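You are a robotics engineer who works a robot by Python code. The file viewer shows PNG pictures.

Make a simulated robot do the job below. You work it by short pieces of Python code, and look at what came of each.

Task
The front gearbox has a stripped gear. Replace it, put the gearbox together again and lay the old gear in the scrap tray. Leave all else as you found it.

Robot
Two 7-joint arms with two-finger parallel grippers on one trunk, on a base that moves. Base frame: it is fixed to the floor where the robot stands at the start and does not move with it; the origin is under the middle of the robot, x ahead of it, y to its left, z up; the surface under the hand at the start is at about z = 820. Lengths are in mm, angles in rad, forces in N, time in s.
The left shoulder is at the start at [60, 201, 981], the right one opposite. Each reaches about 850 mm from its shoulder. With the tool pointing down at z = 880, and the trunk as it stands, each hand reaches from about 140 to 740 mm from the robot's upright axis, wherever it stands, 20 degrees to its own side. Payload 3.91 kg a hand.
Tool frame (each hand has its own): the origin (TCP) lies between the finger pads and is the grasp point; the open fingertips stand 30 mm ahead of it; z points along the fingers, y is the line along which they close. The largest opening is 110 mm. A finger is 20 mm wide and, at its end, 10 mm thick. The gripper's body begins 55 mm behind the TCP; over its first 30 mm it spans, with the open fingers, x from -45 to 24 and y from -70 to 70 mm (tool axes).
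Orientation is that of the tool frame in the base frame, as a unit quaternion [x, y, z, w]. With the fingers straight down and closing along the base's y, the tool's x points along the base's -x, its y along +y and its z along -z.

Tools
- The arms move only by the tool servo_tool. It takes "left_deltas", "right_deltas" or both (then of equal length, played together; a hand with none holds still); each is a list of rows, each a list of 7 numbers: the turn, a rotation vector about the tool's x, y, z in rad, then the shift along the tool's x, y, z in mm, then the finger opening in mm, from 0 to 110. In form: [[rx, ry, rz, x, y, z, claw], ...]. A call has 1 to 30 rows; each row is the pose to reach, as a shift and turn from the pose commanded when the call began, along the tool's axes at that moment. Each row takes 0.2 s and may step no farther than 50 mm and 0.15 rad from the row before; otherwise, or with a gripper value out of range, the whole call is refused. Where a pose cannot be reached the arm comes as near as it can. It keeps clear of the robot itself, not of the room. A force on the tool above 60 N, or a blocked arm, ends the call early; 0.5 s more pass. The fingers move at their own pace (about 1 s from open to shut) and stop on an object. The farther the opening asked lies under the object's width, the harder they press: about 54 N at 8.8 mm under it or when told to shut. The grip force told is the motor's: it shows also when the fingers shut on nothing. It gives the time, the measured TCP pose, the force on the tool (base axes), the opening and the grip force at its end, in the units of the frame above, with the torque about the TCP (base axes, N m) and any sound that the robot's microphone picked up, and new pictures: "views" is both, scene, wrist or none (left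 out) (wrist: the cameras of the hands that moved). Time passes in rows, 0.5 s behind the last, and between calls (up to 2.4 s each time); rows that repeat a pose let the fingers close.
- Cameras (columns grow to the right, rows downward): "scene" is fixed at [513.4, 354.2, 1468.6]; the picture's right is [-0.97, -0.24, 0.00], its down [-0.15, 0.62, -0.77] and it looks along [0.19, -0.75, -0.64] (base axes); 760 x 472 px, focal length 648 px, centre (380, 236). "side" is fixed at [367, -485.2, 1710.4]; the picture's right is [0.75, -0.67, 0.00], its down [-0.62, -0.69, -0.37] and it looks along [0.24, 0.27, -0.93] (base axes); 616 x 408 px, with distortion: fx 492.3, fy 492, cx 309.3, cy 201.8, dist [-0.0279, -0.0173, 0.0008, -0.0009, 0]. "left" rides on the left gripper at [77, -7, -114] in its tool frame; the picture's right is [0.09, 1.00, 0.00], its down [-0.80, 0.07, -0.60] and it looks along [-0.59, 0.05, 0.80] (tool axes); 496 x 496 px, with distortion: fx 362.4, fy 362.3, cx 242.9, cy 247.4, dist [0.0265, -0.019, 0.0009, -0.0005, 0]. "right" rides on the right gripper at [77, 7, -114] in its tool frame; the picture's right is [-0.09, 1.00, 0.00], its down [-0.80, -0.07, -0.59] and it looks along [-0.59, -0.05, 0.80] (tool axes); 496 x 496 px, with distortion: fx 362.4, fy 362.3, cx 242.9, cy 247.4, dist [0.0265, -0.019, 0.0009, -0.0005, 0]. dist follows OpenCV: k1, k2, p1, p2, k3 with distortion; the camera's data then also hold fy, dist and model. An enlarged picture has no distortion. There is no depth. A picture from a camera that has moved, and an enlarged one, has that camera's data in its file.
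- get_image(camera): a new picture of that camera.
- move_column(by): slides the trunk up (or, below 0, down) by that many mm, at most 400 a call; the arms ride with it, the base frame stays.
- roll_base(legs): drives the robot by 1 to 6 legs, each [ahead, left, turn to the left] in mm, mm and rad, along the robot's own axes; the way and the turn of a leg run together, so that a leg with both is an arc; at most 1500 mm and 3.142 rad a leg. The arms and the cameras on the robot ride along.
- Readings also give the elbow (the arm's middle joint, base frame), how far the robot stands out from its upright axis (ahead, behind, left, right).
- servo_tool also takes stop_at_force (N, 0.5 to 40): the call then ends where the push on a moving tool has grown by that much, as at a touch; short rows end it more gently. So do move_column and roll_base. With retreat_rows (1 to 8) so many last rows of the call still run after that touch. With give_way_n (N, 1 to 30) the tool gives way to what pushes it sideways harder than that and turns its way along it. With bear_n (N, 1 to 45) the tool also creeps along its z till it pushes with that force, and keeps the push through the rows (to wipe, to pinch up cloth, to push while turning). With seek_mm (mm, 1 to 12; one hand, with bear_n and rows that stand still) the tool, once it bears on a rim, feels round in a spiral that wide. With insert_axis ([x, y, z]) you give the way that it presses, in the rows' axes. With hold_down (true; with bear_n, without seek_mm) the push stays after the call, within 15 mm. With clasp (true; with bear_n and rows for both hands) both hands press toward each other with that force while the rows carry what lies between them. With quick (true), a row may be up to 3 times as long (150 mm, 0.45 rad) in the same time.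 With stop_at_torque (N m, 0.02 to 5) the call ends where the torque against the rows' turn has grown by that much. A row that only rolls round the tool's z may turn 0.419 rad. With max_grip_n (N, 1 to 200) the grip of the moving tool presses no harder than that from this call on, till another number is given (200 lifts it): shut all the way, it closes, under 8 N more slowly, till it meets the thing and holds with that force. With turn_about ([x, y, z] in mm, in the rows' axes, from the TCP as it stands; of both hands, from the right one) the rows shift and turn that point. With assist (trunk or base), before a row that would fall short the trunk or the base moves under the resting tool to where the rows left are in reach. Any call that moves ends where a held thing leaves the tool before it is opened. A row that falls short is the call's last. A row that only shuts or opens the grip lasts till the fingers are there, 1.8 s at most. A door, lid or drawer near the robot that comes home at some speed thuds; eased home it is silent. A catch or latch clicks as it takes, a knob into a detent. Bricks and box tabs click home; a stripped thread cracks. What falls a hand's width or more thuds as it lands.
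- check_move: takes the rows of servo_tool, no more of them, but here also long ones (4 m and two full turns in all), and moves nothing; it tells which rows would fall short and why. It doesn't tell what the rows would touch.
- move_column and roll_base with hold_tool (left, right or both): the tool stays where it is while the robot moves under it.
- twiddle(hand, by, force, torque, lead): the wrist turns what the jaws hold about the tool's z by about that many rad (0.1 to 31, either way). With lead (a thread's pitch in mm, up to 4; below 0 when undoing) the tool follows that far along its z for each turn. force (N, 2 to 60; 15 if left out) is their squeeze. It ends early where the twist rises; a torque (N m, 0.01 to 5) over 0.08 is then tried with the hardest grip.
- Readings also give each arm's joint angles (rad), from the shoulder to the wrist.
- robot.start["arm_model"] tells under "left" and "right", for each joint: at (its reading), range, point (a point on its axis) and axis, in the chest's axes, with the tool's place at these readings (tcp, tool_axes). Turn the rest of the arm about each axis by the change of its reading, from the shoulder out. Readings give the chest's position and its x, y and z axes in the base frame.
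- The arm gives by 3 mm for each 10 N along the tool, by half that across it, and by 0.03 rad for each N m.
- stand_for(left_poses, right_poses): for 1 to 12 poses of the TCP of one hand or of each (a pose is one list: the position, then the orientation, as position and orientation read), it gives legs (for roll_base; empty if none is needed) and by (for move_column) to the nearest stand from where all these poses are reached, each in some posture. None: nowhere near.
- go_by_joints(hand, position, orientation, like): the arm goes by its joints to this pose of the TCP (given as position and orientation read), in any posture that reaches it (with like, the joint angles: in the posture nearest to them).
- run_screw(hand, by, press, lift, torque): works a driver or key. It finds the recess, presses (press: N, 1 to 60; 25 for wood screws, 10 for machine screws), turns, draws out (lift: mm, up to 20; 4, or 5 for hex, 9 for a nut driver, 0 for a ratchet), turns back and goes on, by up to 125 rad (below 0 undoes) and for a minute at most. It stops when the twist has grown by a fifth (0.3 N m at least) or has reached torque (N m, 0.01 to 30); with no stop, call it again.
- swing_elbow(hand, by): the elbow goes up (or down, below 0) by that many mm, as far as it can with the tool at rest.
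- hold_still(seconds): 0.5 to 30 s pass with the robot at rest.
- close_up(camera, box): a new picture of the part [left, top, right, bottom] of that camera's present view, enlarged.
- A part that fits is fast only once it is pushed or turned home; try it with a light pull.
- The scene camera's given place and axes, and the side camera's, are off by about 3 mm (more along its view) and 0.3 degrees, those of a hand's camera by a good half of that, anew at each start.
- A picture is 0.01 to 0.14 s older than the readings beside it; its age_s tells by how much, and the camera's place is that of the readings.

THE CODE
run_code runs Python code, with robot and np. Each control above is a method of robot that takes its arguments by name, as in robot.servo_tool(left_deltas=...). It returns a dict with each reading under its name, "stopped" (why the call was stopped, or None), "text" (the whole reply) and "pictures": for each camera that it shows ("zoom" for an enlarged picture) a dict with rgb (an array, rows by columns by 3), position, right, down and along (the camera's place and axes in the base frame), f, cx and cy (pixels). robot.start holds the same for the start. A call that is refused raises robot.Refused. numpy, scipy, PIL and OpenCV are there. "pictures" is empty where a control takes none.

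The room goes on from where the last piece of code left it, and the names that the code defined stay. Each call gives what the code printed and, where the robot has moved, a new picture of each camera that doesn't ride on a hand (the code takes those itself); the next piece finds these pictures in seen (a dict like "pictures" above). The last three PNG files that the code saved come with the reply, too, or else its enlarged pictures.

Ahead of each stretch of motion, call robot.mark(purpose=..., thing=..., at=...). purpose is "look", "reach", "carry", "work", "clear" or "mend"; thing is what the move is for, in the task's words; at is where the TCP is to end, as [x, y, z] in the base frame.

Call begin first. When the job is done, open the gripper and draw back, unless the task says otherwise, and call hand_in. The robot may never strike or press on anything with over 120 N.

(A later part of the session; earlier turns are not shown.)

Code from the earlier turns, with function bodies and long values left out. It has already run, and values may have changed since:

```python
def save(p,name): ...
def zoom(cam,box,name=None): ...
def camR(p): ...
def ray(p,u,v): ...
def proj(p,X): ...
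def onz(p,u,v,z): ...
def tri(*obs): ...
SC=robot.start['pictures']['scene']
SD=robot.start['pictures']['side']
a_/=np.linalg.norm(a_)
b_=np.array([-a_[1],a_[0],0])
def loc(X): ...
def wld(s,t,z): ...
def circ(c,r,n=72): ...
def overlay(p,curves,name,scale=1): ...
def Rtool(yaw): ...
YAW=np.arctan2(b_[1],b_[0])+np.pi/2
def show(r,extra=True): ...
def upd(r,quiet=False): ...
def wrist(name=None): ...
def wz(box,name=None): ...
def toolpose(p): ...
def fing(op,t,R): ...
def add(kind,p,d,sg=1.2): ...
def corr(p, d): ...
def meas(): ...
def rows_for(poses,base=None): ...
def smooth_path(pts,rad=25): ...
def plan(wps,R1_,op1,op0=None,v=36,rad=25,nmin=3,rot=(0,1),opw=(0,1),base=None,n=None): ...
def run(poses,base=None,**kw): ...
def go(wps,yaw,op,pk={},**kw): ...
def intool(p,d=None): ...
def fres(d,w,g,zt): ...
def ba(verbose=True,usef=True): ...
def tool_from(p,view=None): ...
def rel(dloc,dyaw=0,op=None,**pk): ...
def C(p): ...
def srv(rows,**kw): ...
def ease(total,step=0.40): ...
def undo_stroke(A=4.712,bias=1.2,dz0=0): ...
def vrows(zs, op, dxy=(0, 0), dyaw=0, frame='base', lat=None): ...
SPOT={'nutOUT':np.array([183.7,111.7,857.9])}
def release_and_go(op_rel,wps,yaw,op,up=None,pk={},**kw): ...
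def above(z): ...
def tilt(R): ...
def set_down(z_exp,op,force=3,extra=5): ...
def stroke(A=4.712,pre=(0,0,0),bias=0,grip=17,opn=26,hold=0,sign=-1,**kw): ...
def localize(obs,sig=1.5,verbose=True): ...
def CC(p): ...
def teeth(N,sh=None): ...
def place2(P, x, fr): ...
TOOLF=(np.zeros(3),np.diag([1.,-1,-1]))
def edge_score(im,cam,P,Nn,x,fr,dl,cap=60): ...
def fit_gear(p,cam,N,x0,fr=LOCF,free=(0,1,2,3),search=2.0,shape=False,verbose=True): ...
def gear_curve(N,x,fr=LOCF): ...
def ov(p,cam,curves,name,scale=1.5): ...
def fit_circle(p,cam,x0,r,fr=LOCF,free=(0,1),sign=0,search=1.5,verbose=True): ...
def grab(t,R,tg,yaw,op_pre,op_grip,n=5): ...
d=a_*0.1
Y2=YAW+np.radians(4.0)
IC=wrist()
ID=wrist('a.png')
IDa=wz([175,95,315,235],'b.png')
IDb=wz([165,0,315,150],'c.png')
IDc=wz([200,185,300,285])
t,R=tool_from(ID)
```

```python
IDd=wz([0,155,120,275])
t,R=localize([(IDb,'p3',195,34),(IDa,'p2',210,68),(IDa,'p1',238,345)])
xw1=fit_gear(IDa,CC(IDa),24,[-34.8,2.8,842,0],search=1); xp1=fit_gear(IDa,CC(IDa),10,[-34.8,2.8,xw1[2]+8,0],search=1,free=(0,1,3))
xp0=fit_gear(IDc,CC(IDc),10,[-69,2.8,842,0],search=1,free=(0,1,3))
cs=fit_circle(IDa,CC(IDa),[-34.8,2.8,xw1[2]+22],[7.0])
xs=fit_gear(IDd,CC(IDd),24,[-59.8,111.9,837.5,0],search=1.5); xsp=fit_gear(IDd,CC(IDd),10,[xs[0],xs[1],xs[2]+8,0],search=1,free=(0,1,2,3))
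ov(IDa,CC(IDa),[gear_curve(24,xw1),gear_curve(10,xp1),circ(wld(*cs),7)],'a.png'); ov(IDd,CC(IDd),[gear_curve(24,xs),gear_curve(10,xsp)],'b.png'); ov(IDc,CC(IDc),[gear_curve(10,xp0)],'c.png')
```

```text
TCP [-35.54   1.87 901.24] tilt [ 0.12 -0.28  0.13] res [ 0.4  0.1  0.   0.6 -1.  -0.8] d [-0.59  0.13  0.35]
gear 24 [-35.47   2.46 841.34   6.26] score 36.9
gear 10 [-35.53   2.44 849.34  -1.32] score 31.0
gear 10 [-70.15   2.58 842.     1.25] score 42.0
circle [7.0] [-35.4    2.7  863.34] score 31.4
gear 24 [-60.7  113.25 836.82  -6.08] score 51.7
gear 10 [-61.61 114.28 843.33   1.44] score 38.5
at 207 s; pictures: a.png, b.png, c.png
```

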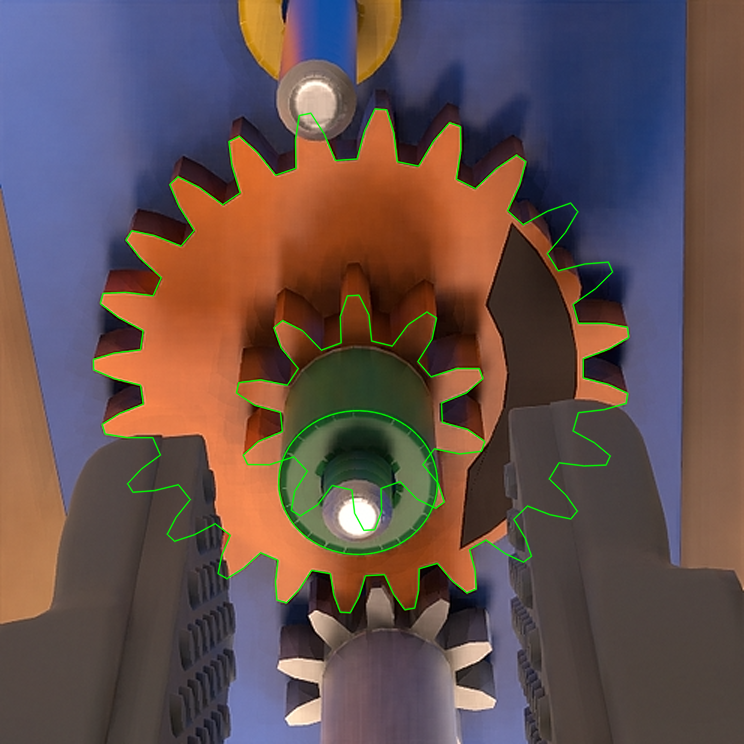

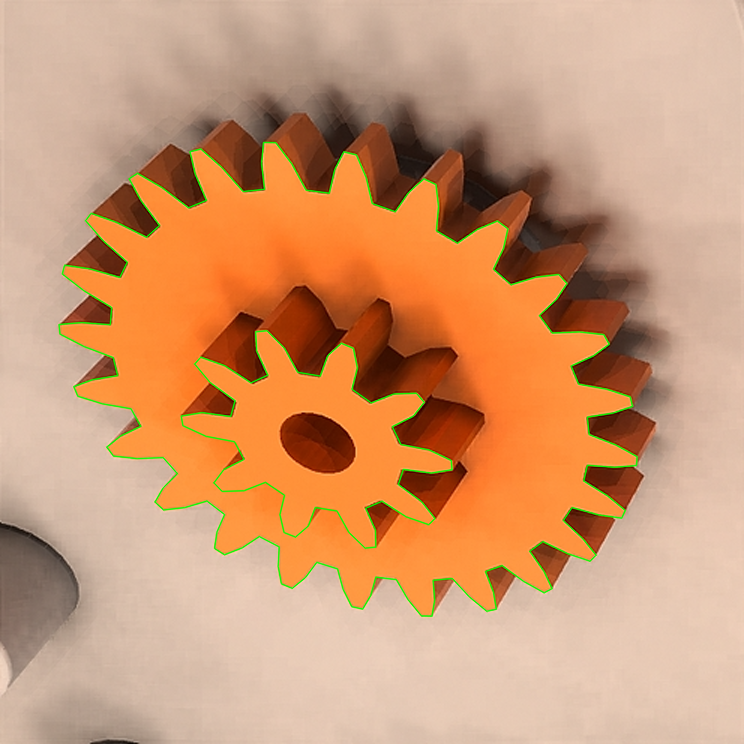

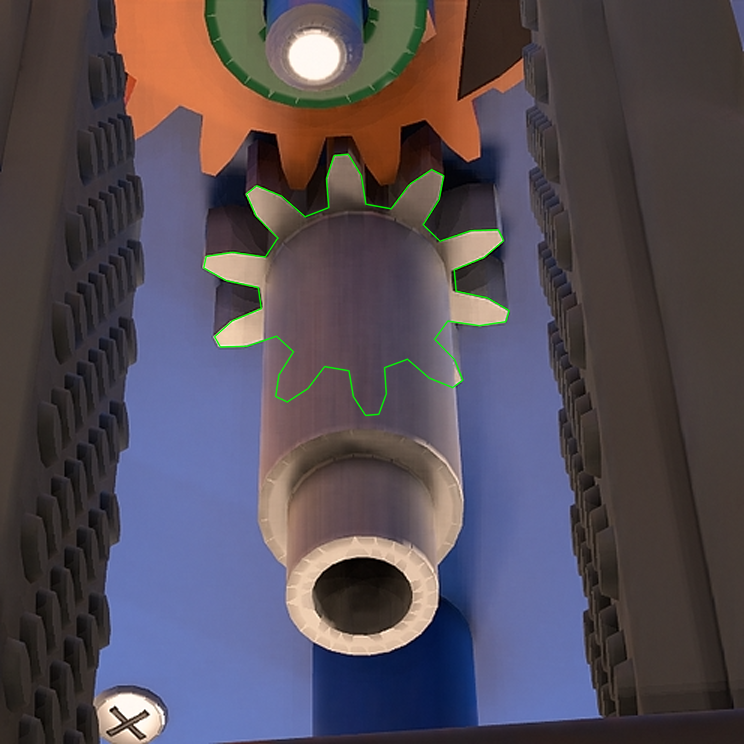

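```python
r=grab(t,R,wld(-35.0,2.7,883.5),YAW,24,10.5,n=5)
IE=wrist(); IEa=wz([195,150,295,250])
cg=fit_circle(IEa,intool(IEa),[0,0,-20],[7.0],fr=TOOLF,search=2.5); ov(IEa,intool(IEa),[place2(circ([0,0,0],7)[:,:2],np.r_[cg,0],TOOLF)],'a.png')
robot.mark(purpose='carry',thing='green spacer',at=list(wld(-60,112,879)))
r=srv(vrows([2,6,12,18,24],10.5),stop_at_force=8)
IF=wrist(); IFa=wz([195,150,295,250],'b.png'); zoom('scene',[415,295,495,365],'c.png');
```

```text
t 208.8 loc [-34.94   2.71 884.5 ] rot(a,b,z) deg [-0.41  0.01 -0.51] F(a,b,z) [ 0.2  -0.25 -0.4 ] T [0.0, 0.01, 0.02] open 13.3 grip 14.0 stopped None
    right joints allow a turn about the tool's z of: [4.887, -2.443]
circle [7.0] [ -0.94   0.25 -20.  ] score 32.9
t 210.4 loc [-36.08   1.76 910.2 ] rot(a,b,z) deg [-0.35  0.1  -0.35] F(a,b,z) [ 0.26 -0.12  0.  ] T [0.01, -0.02, -0.04] open 13.1 grip 13.5 stopped None
    right joints allow a turn about the tool's z of: [4.887, -2.443]
at 210 s; pictures: scene, side, a.png, b.png, c.png
```

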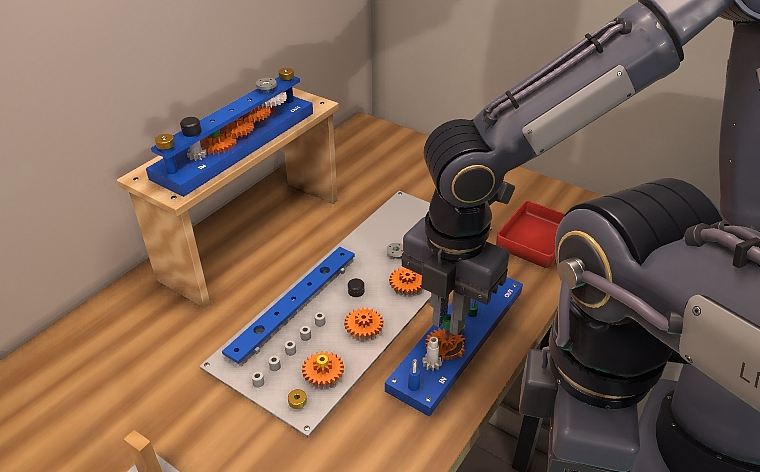

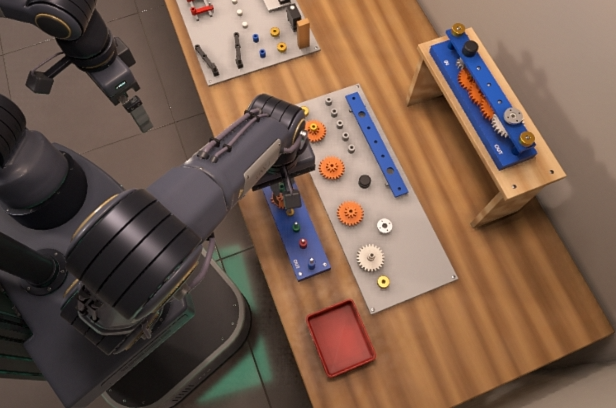

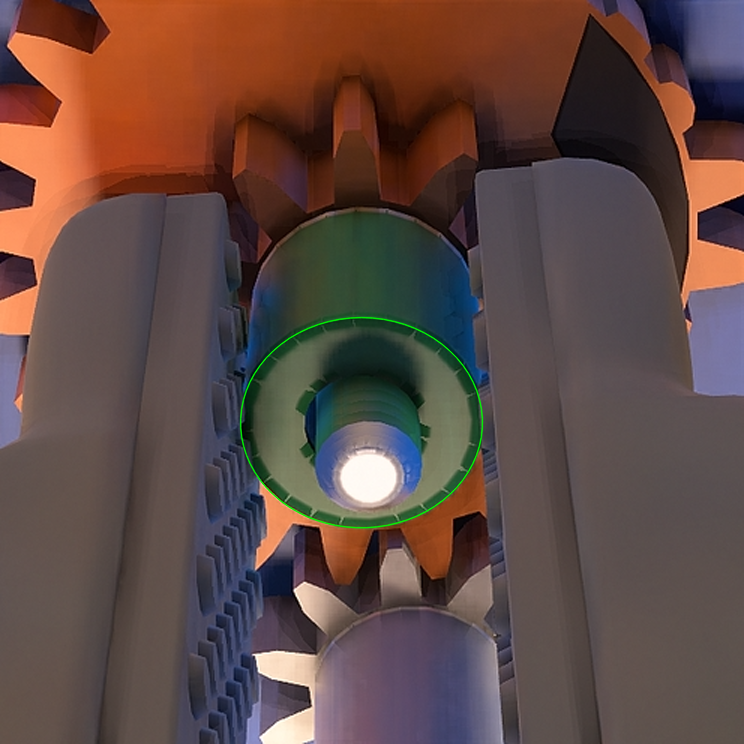

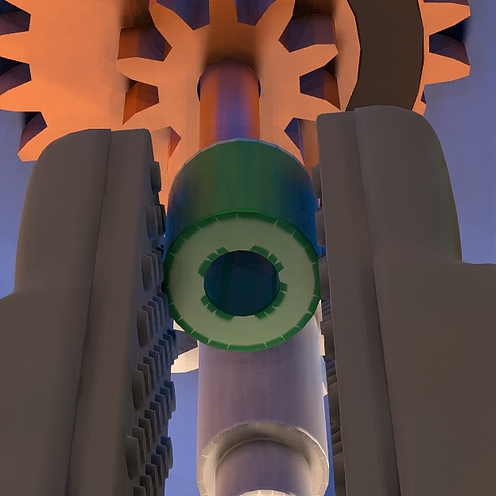

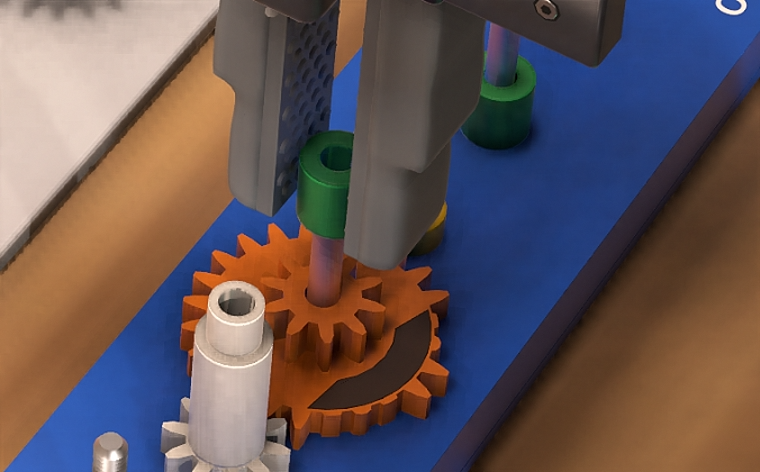

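```python
xi=fit_gear(IE,intool(IE),24,[-1,0,-42,0],fr=TOOLF,search=1.5); cg=fit_circle(IEa,intool(IEa),[-0.5,0,xi[2]+22],[7.0],fr=TOOLF)
r=go([above(928),wld(-60.2-cg[0],112.6,920),wld(-60.2-cg[0],112.6,887)],YAW,10.5,pk=dict(rad=[12,22]))
IG=wrist(); IGa=wz([170,100,320,250]); 
xs=fit_gear(IGa,intool(IGa),24,[0,0,-50,0],fr=TOOLF,search=4); 
ov(IGa,intool(IGa),[gear_curve(24,xs,TOOLF),place2(circ([0,0,0],7)[:,:2],np.r_[cg,0],TOOLF)],'a.png'); zoom('scene',[325,280,405,350],'c.png');
```

```text
gear 24 [ -1.07   0.14 -42.95   6.77] score 16.4
circle [7.0] [ -1.53   0.25 -20.95] score 31.8
t 212.2 loc [-57.86 114.66 886.7 ] rot(a,b,z) deg [ 0.25 -0.04  0.07] F(a,b,z) [-0.64 -0.56 -0.5 ] T [-0.02, -0.01, -0.01] open 13.1 grip 13.5 stopped None
    right joints allow a turn about the tool's z of: [4.712, -2.269]
gear 24 [ -3.62  -2.31 -49.84  -6.36] score 27.2
at 212 s; pictures: scene, side, a.png, c.png
```

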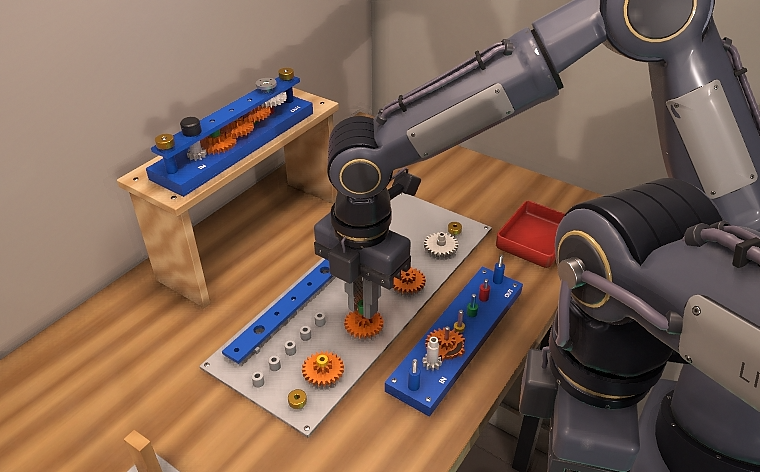

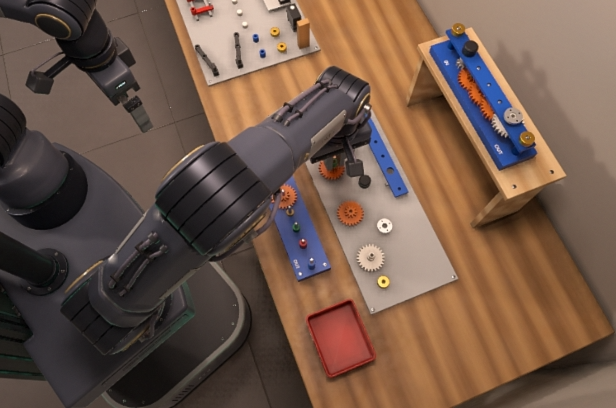

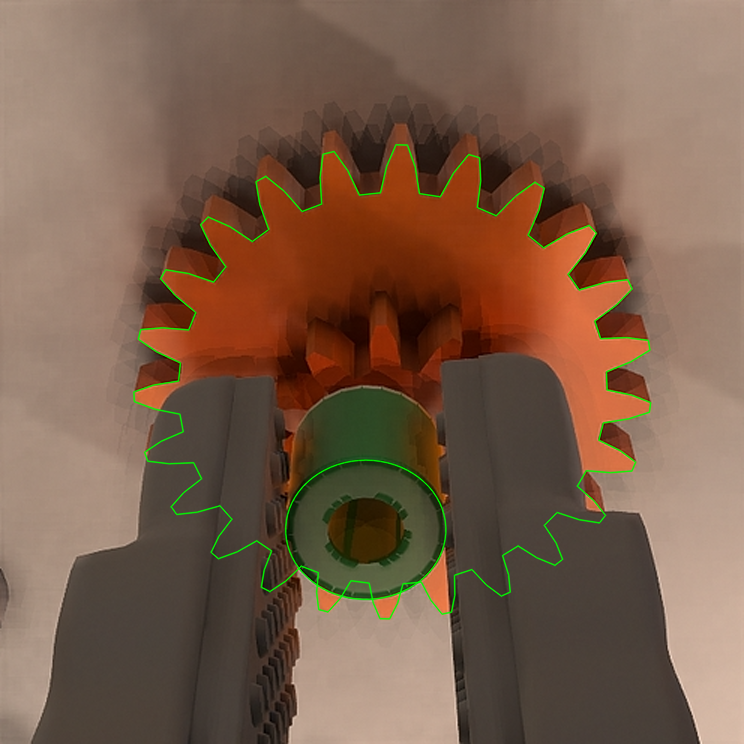

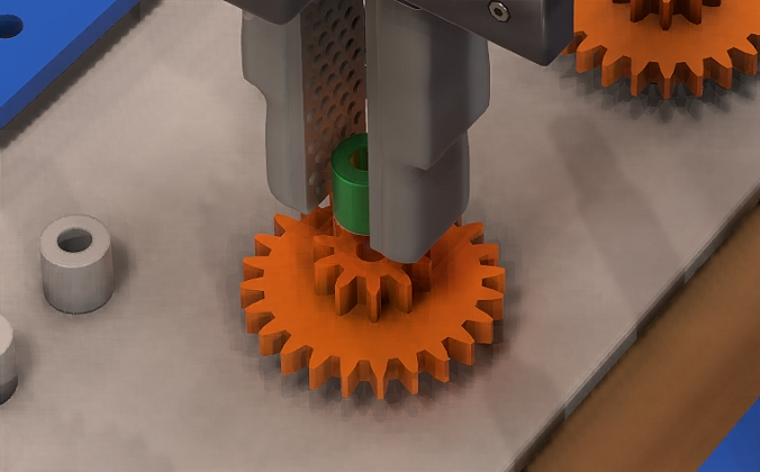

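```python
def trows(d,op,ws,dyaw=0,wl=None):
    # d in TOOLF axes (x, -y, up)
    out=[]
    for i,w in enumerate(ws):
        l=min(1,w*1.8) if wl is None else wl[i]
        out.append([0,0,-dyaw*l,d[0]*l,-d[1]*l,-d[2]*w,op])
    return out
r=srv(trows([xs[0]-cg[0],xs[1]-cg[1],-5.2],10.5,[.3,.7,1]))
IH=wrist(); IHa=wz([170,100,320,250]); 
xs=fit_gear(IHa,intool(IHa),24,[-1.5,0,-44.6,0],fr=TOOLF,search=2); cg2=fit_circle(IHa,intool(IHa),cg,[7.0],fr=TOOLF)
ov(IHa,intool(IHa),[gear_curve(24,xs,TOOLF),place2(circ([0,0,0],7)[:,:2],np.r_[cg2,0],TOOLF)],'a.png'); zoom('scene',[335,290,395,340],'c.png');
```

```text
t 213.1 loc [-59.49 113.3  880.3 ] rot(a,b,z) deg [ 0.25 -0.04  0.07] F(a,b,z) [ 0.12 -0.6  -0.2 ] T [-0.02, -0.02, 0.0] open 13.1 grip 13.7 stopped None
    right joints allow a turn about the tool's z of: [4.712, -2.269]
gear 24 [ -1.09   0.09 -44.85  -6.36] score 28.0
circle [7.0] [ -1.45   0.25 -20.95] score 31.2
at 213 s; pictures: scene, side, a.png, c.png
```

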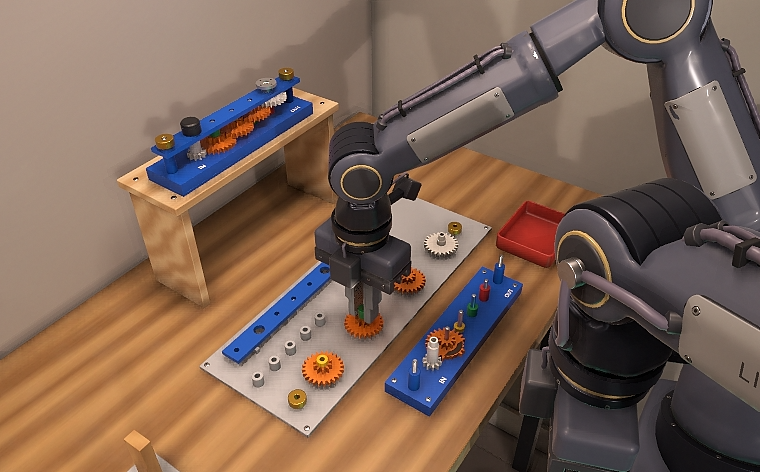

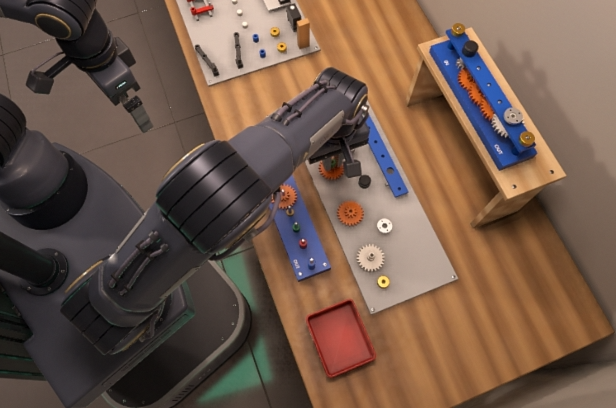

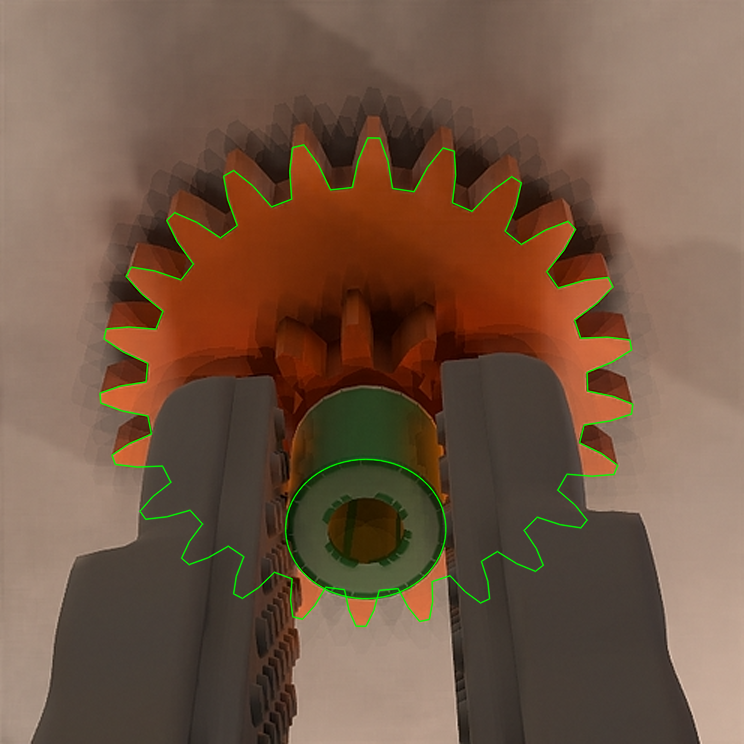

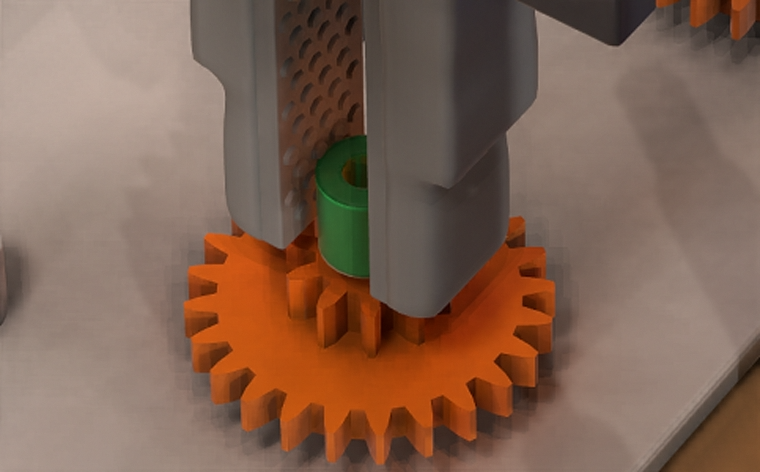

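```python
r=srv(trows([0.3,-0.15,-2.4],10.5,[.5,.85,1]))
II=wrist(); IIa=wz([170,100,320,250]); 
xs=fit_gear(IIa,intool(IIa),24,[-1.5,0,-42.9,0],fr=TOOLF,search=1); cg2=fit_circle(IIa,intool(IIa),[cg[0],cg[1],xs[2]+22],[7.0],fr=TOOLF)
ov(IIa,intool(IIa),[gear_curve(24,xs,TOOLF),place2(circ([0,0,0],7)[:,:2],np.r_[cg2,0],TOOLF)],'a.png'); zoom('scene',[335,290,395,340],'c.png');
```

```text
t 214.1 loc [-60.97 111.26 879.2 ] rot(a,b,z) deg [0.32 0.06 0.07] F(a,b,z) [-0.04 -0.76  1.2 ] T [-0.01, -0.04, 0.02] open 13.1 grip 14.1 stopped None
    right joints allow a turn about the tool's z of: [4.712, -2.269]
gear 24 [ -0.33   0.26 -42.56  -6.37] score 27.4
circle [7.0] [ -1.23   0.22 -20.56] score 30.8
at 214 s; pictures: scene, side, a.png, c.png
```

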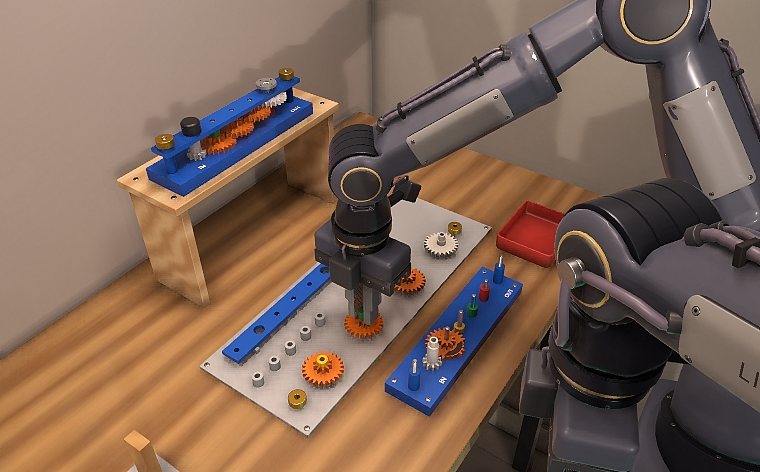

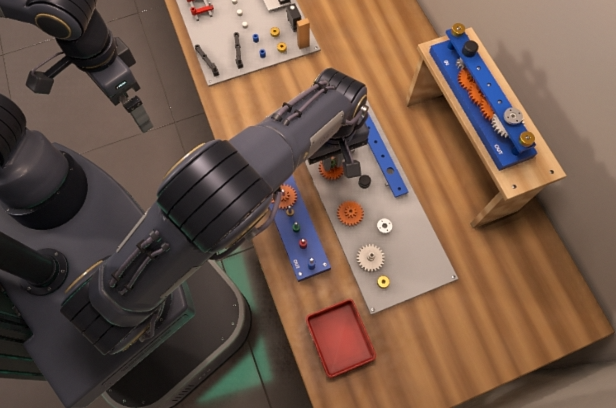

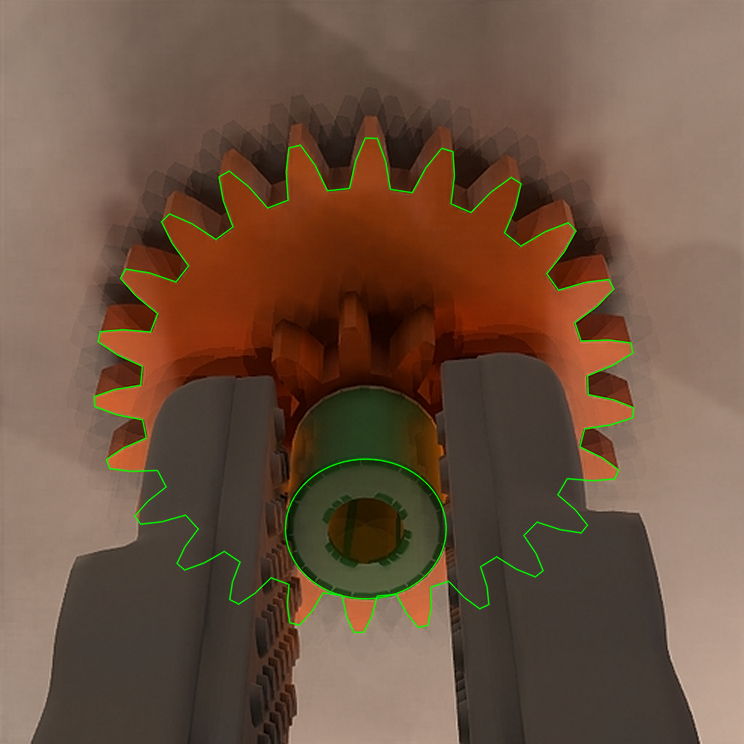

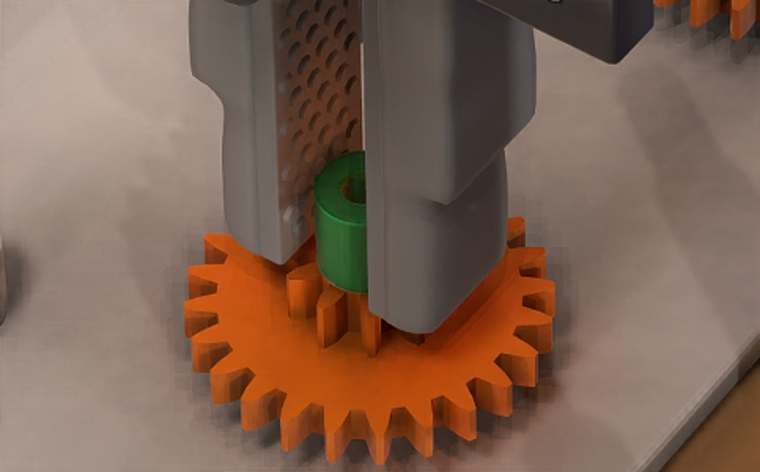

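```python
Z=zoom('scene',[335,290,395,340]); xa=fit_gear(Z,C(Z),24,[-60,112,837.2,0],search=2,free=(0,1,3)); ca=fit_circle(Z,C(Z),[xa[0],xa[1],859.2],[7.0]); print(ca[:2]-xa[:2])
r=srv([[0,0,0,0.5,0,-0.4,10.5],[0,0,0,0.9,0,-0.4,10.5],[0,0,0,0.9,0,0,10.5]])
IJ=wrist(); IJa=wz([170,100,320,250]); 
xs=fit_gear(IJa,intool(IJa),24,[-1.2,0,-42.6,0],fr=TOOLF,search=1); cg2=fit_circle(IJa,intool(IJa),[cg[0],cg[1],xs[2]+22],[7.0],fr=TOOLF)
Z=zoom('scene',[335,290,395,340]); xa=fit_gear(Z,C(Z),24,[-60,112,837.2,0],search=2,free=(0,1,3)); ca=fit_circle(Z,C(Z),[xa[0],xa[1],859.2],[7.0]); print(ca[:2]-xa[:2])
ov(Z,C(Z),[gear_curve(24,xa),circ(wld(*ca),7)],'a.png',1.2)
```

```text
gear 24 [-59.03 112.75 837.2   -6.19] score 22.9
circle [7.0] [-59.53 112.7  859.2 ] score 8.7
[-0.51 -0.05]
t 214.7 loc [-58.47 112.29 878.1 ] rot(a,b,z) deg [ 0.25 -0.04  0.07] F(a,b,z) [0.27 0.42 0.7 ] T [0.02, 0.01, 0.0] open 13.1 grip 13.7 stopped None
    right joints allow a turn about the tool's z of: [4.712, -2.269]
gear 24 [ -1.78  -0.12 -42.41  -6.31] score 28.6
circle [7.0] [ -1.13   0.21 -20.41] score 32.1
gear 24 [-59.02 112.74 837.2   -6.2 ] score 22.9
circle [7.0] [-58.25 113.02 859.2 ] score 8.8
[0.77 0.28]
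at 215 s; pictures: scene, side, a.png
```

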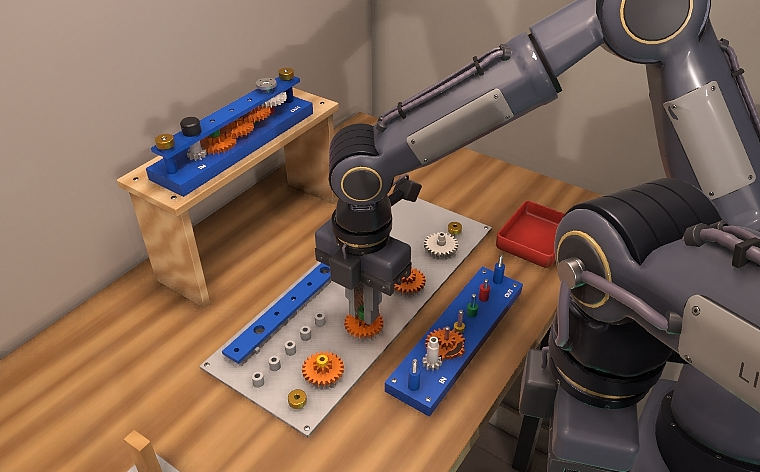

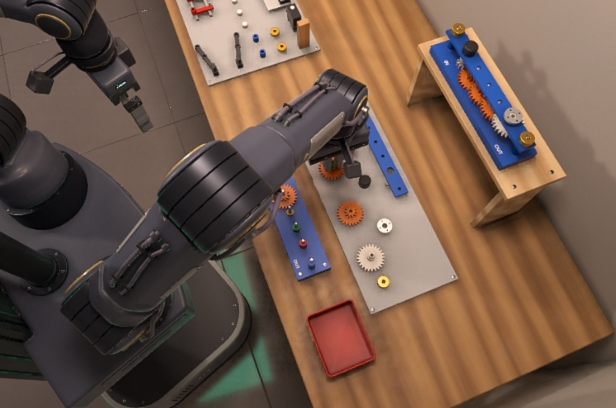

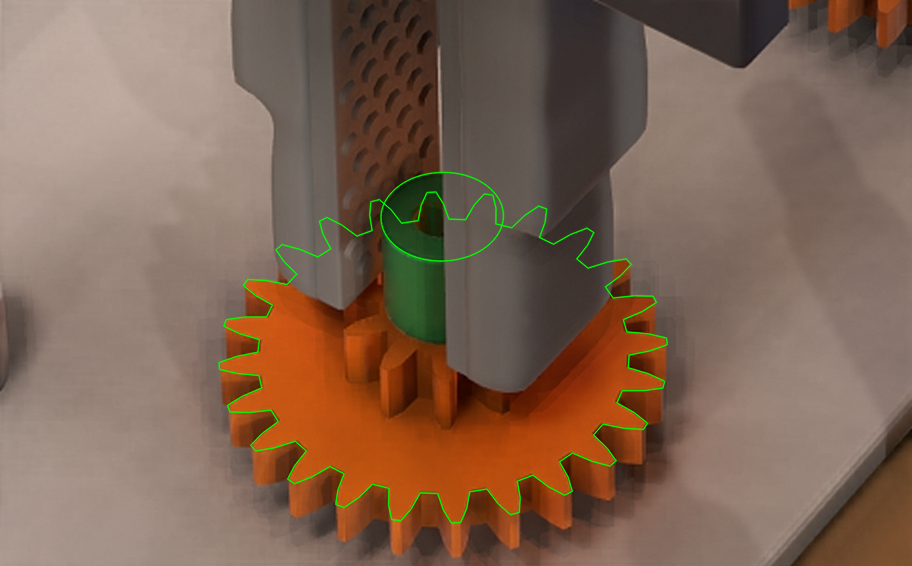

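```python
robot.mark(purpose='reach',thing='stripped gear',at=list(wld(-35.1,2.6,874)))
Y1=YAW+np.radians(-1.3)
r=release_and_go(23,[above(932),wld(-35,2.6,932),wld(-35,2.6,898)],Y1,33,pk=dict(rad=[25,25],opw=(0.35,0.7)))
IK=wrist('a.png'); IKa=wz([175,95,315,235],'b.png'); IKb=wz([165,0,315,150],'c.png')
t,R=tool_from(IK); print(loc(t),tilt(R))
Z=zoom('scene',[335,290,395,340]); xa=fit_gear(Z,C(Z),24,[-60,112,837.2,0],search=2,free=(0,1,3)); ca=fit_circle(Z,C(Z),[xa[0],xa[1],859.2],[7.0]); print(ca[:2]-xa[:2])
```

```text
t 217.8 loc [-34.76   2.78 898.8 ] rot(a,b,z) deg [ 0.03 -0.16 -1.17] F(a,b,z) [ 0.35 -0.08  0.1 ] T [-0.01, 0.02, 0.0] open 33.0 grip 0.0 stopped None
    right joints allow a turn about the tool's z of: [4.887, -2.443]
[-34.75   4.37 899.62] [-0.   -0.21 -1.21]
gear 24 [-59.01 112.78 837.2   -6.17] score 44.7
circle [7.0] [-58.56 113.91 859.2 ] score 42.5
[0.46 1.14]
at 218 s; pictures: scene, side, a.png, b.png, c.png
```

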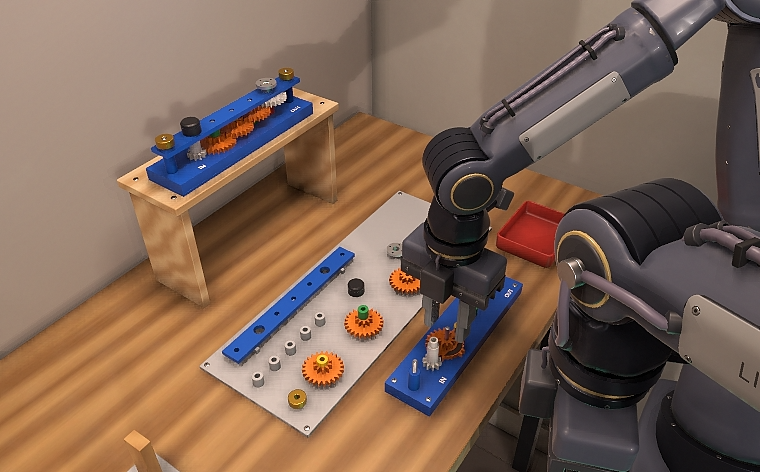

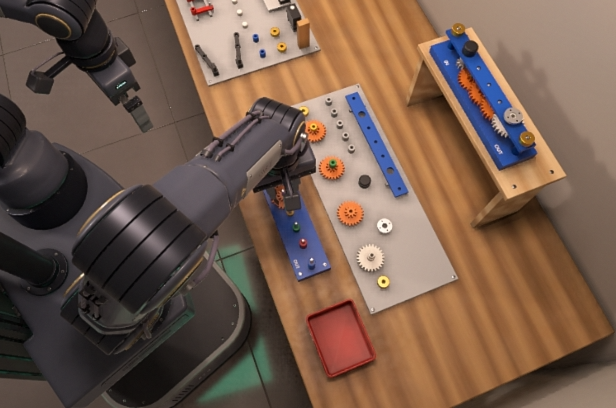

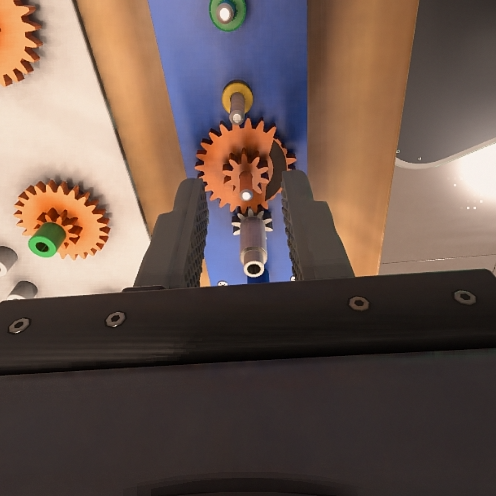

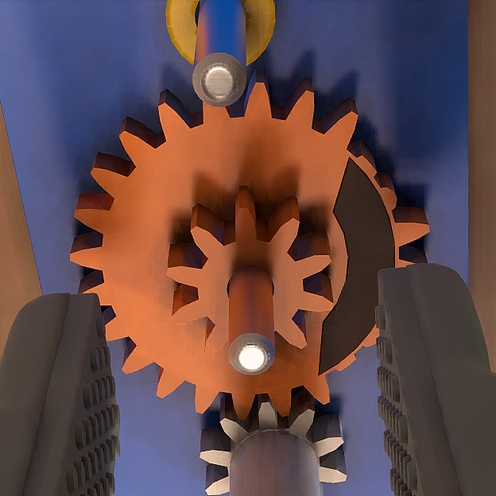

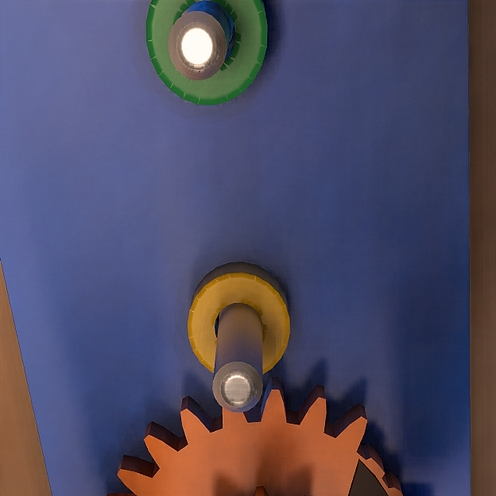

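```python
t,R=localize([(IKb,'p3',197,46),(IKa,'p2',219,82),(IKa,'p1',252,357)])
xw1=fit_gear(IKa,CC(IKa),24,[-35.3,2.6,841.5,0],search=1); xp1=fit_gear(IKa,CC(IKa),10,[-35.3,2.6,xw1[2]+8,0],search=1,free=(0,1,3))
IKd=wz([0,160,120,280]); xs=fit_gear(IKd,CC(IKd),24,[-60.3,112.7,837.0,0],search=1.5); cs=fit_circle(IKd,CC(IKd),[xs[0],xs[1],xs[2]+22],[7.0],search=2.5); print(cs[:2]-xs[:2])
ov(IKd,CC(IKd),[gear_curve(24,xs),circ(wld(*cs),7)],'b.png')
r=grab(t,R,wld(xw1[0]+0.3,xw1[1],xw1[2]+32.5),YAW+np.radians(xp1[3]),33,17,n=5)
IL=wrist(); ILa=wz([170,110,320,260]); 
xg=fit_gear(ILa,intool(ILa),24,[0,0,-32,0],fr=TOOLF); ov(ILa,intool(ILa),[gear_curve(24,xg,TOOLF)],'a.png')
```

```text
TCP [-34.58   3.74 899.32] tilt [-0.03 -0.23 -1.21] res [ 0.3  0.3  0.3 -0.4 -0.3 -0.2] d [ 0.55 -0.33  0.09]
gear 24 [-35.37   2.93 841.6    6.15] score 38.0
gear 10 [-35.42   2.9  849.6   -1.3 ] score 41.9
gear 24 [-60.38 113.45 836.72  -6.23] score 47.0
circle [7.0] [-59.9  114.71 858.72] score 44.7
[0.48 1.26]
t 219.8 loc [-36.99   2.48 875.1 ] rot(a,b,z) deg [-0.06  0.32 -1.17] F(a,b,z) [-0.8   2.16  1.9 ] T [0.0, -0.04, 0.06] open 21.9 grip 26.4 stopped None
    right joints allow a turn about the tool's z of: [4.887, -2.443]
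gear 24 [  1.12   0.17 -32.52   7.4 ] score 27.0
at 220 s; pictures: scene, side, b.png, a.png
```

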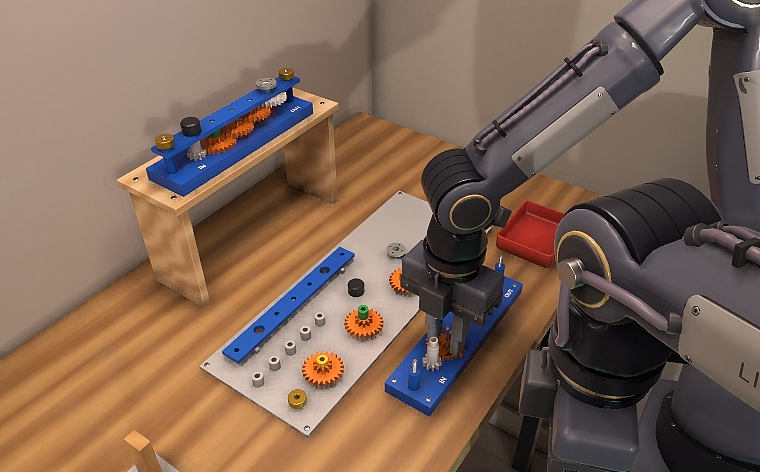

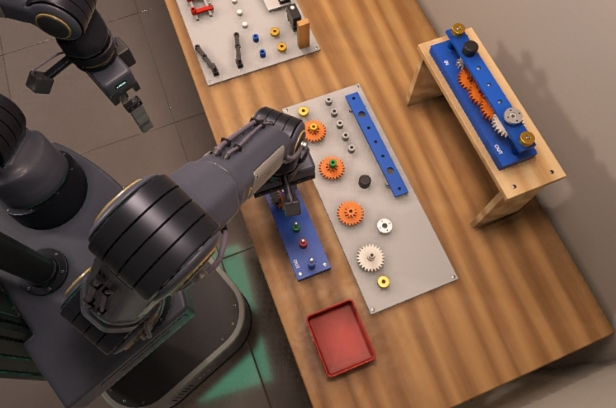

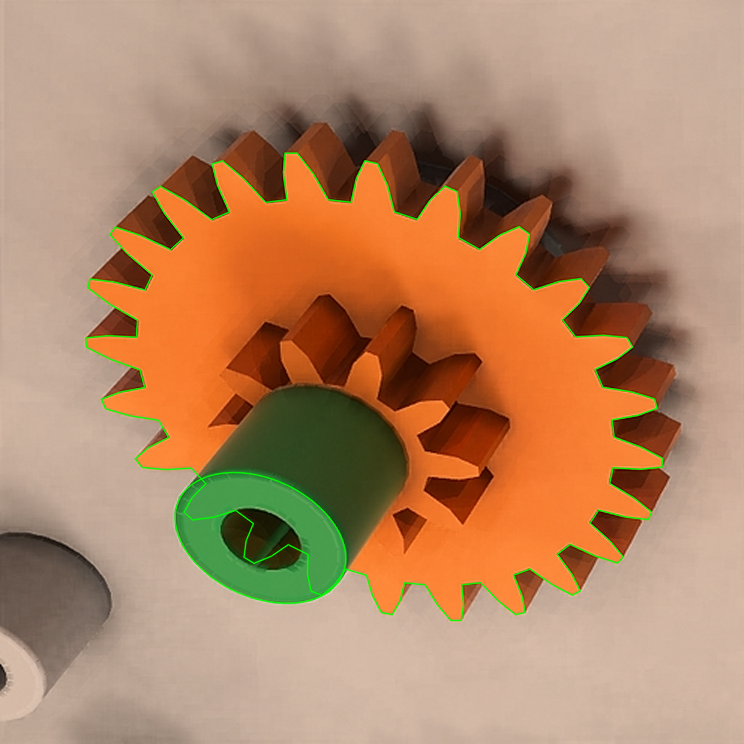

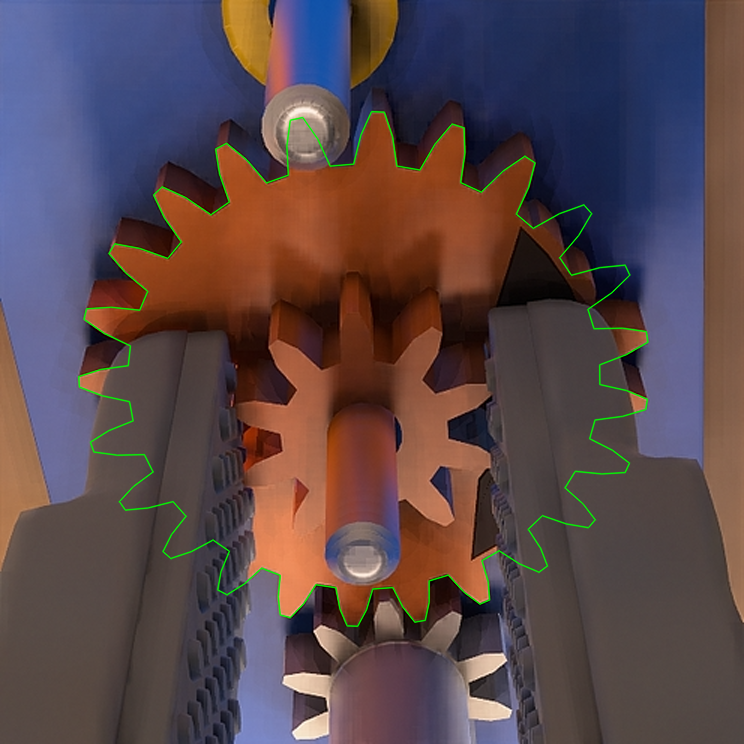

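```python
for uv in [(307,316),(352,300),(376,358),(328,378)]: print('tray',loc(onz(C(SD),*uv,840)))
for uv in [(497,238),(526,202),(549,257)]: print('tray',loc(onz(C(SC),*uv,840)))
robot.mark(purpose='carry',thing='stripped gear',at=list(wld(244,3,861)))
d=a_*0.2+b_*0.7
r=srv(vrows([1.5,4,8,13,18,23,28,33,38,43],17,(d[0],d[1])),stop_at_force=9)
zoom('scene',[415,285,505,375],'a.png')
if not r['stopped']:
    r=go([above(945),wld(244,3,942),wld(244,3,872)],YAW,17,pk=dict(rad=[22,45]))
    IM=wrist('b.png'); zoom('scene',[480,180,580,280],'c.png')
```

```text
tray [190.61 -37.55 840.  ]
tray [193.76  46.47 840.  ]
tray [299.06  45.66 840.  ]
tray [298.87 -42.17 840.  ]
tray [191.43  44.55 840.  ]
tray [300.33  47.11 840.  ]
tray [195.36 -37.66 840.  ]
t 222.3 loc [-36.3    2.63 914.6 ] rot(a,b,z) deg [-0.22  0.29 -1.17] F(a,b,z) [0.21 0.29 0.1 ] T [0.0, 0.01, -0.01] open 21.9 grip 26.5 stopped None
    right joints allow a turn about the tool's z of: [4.887, -2.443]
t 225.7 loc [244.74  -1.   873.6 ] rot(a,b,z) deg [ 0.07  0.09 -0.51] F(a,b,z) [ 0.33  0.55 -1.1 ] T [0.02, 0.04, -0.02] open 21.9 grip 26.2 stopped None
    right joints allow a turn about the tool's z of: [5.934, -1.222]
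at 226 s; pictures: scene, side, a.png, b.png, c.png
```

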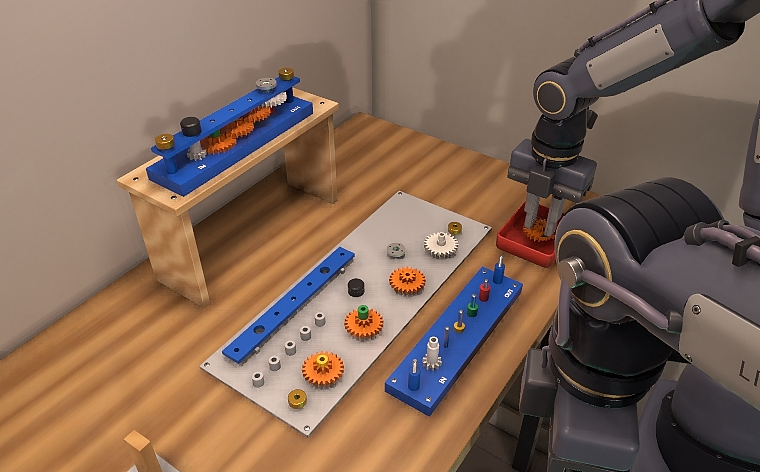

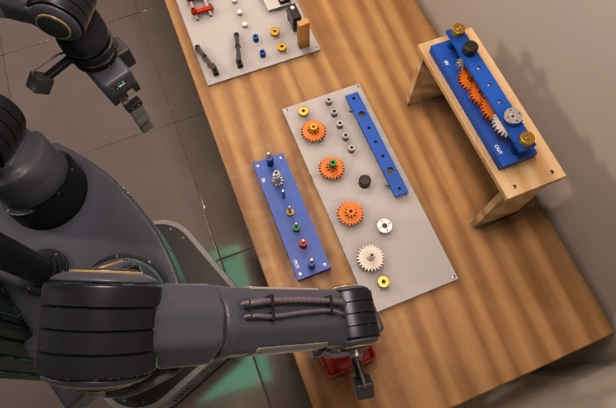

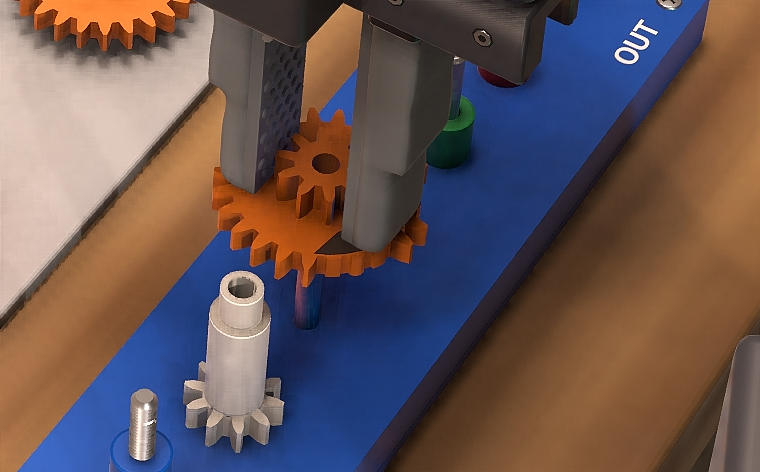

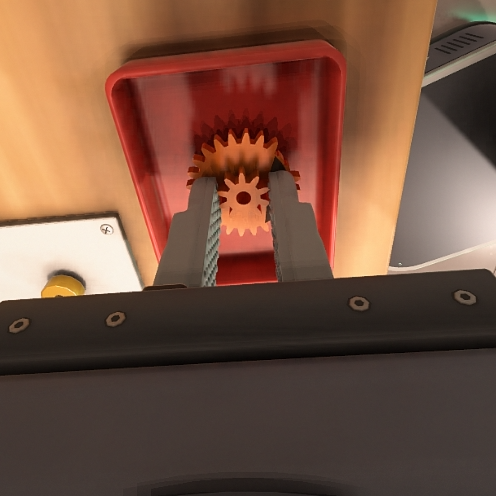

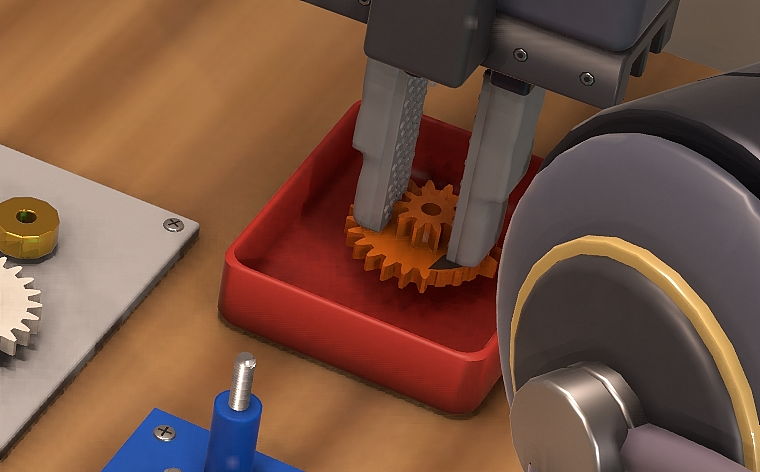

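```python
d=b_*3
r=srv(vrows([-3,-6,-8,-9.5,-11,-12.5,-14,-15.5,-17],17,(d[0],d[1]),lat=[.5,1,1,1,1,1,1,1,1]),stop_at_force=3)
B1=zoom('scene',[400,300,490,390],'a.png'); B2=zoom('side',[245,145,345,215],'b.png'); B3=zoom('scene',[440,245,530,335],'c.png'); B4=zoom('side',[250,205,350,275])
xp0=fit_gear(B1,C(B1),10,[-69,2.7,843,0],search=1.5,free=(0,1,3))
```

```text
t 227.9 loc [245.16   2.46 860.5 ] rot(a,b,z) deg [ 0.07  0.09 -0.09] F(a,b,z) [ 0.13 -0.06  0.  ] T [-0.03, 0.03, -0.02] open 21.9 grip 26.6 stopped stopped in row 8 (right hand): the force on the tool changed by as much as was asked; the commanded pose now lies on the row's line, as far along as the tool got
    right joints allow a turn about the tool's z of: [5.934, -1.222] | stopped in row 8 (right hand): the force on the tool changed by as much as was asked; the commanded pose now lies on the row's line, as far along as the tool got
gear 10 [-68.1    3.   843.     0.91] score 42.0
at 228 s; pictures: scene, side, a.png, b.png, c.png
```

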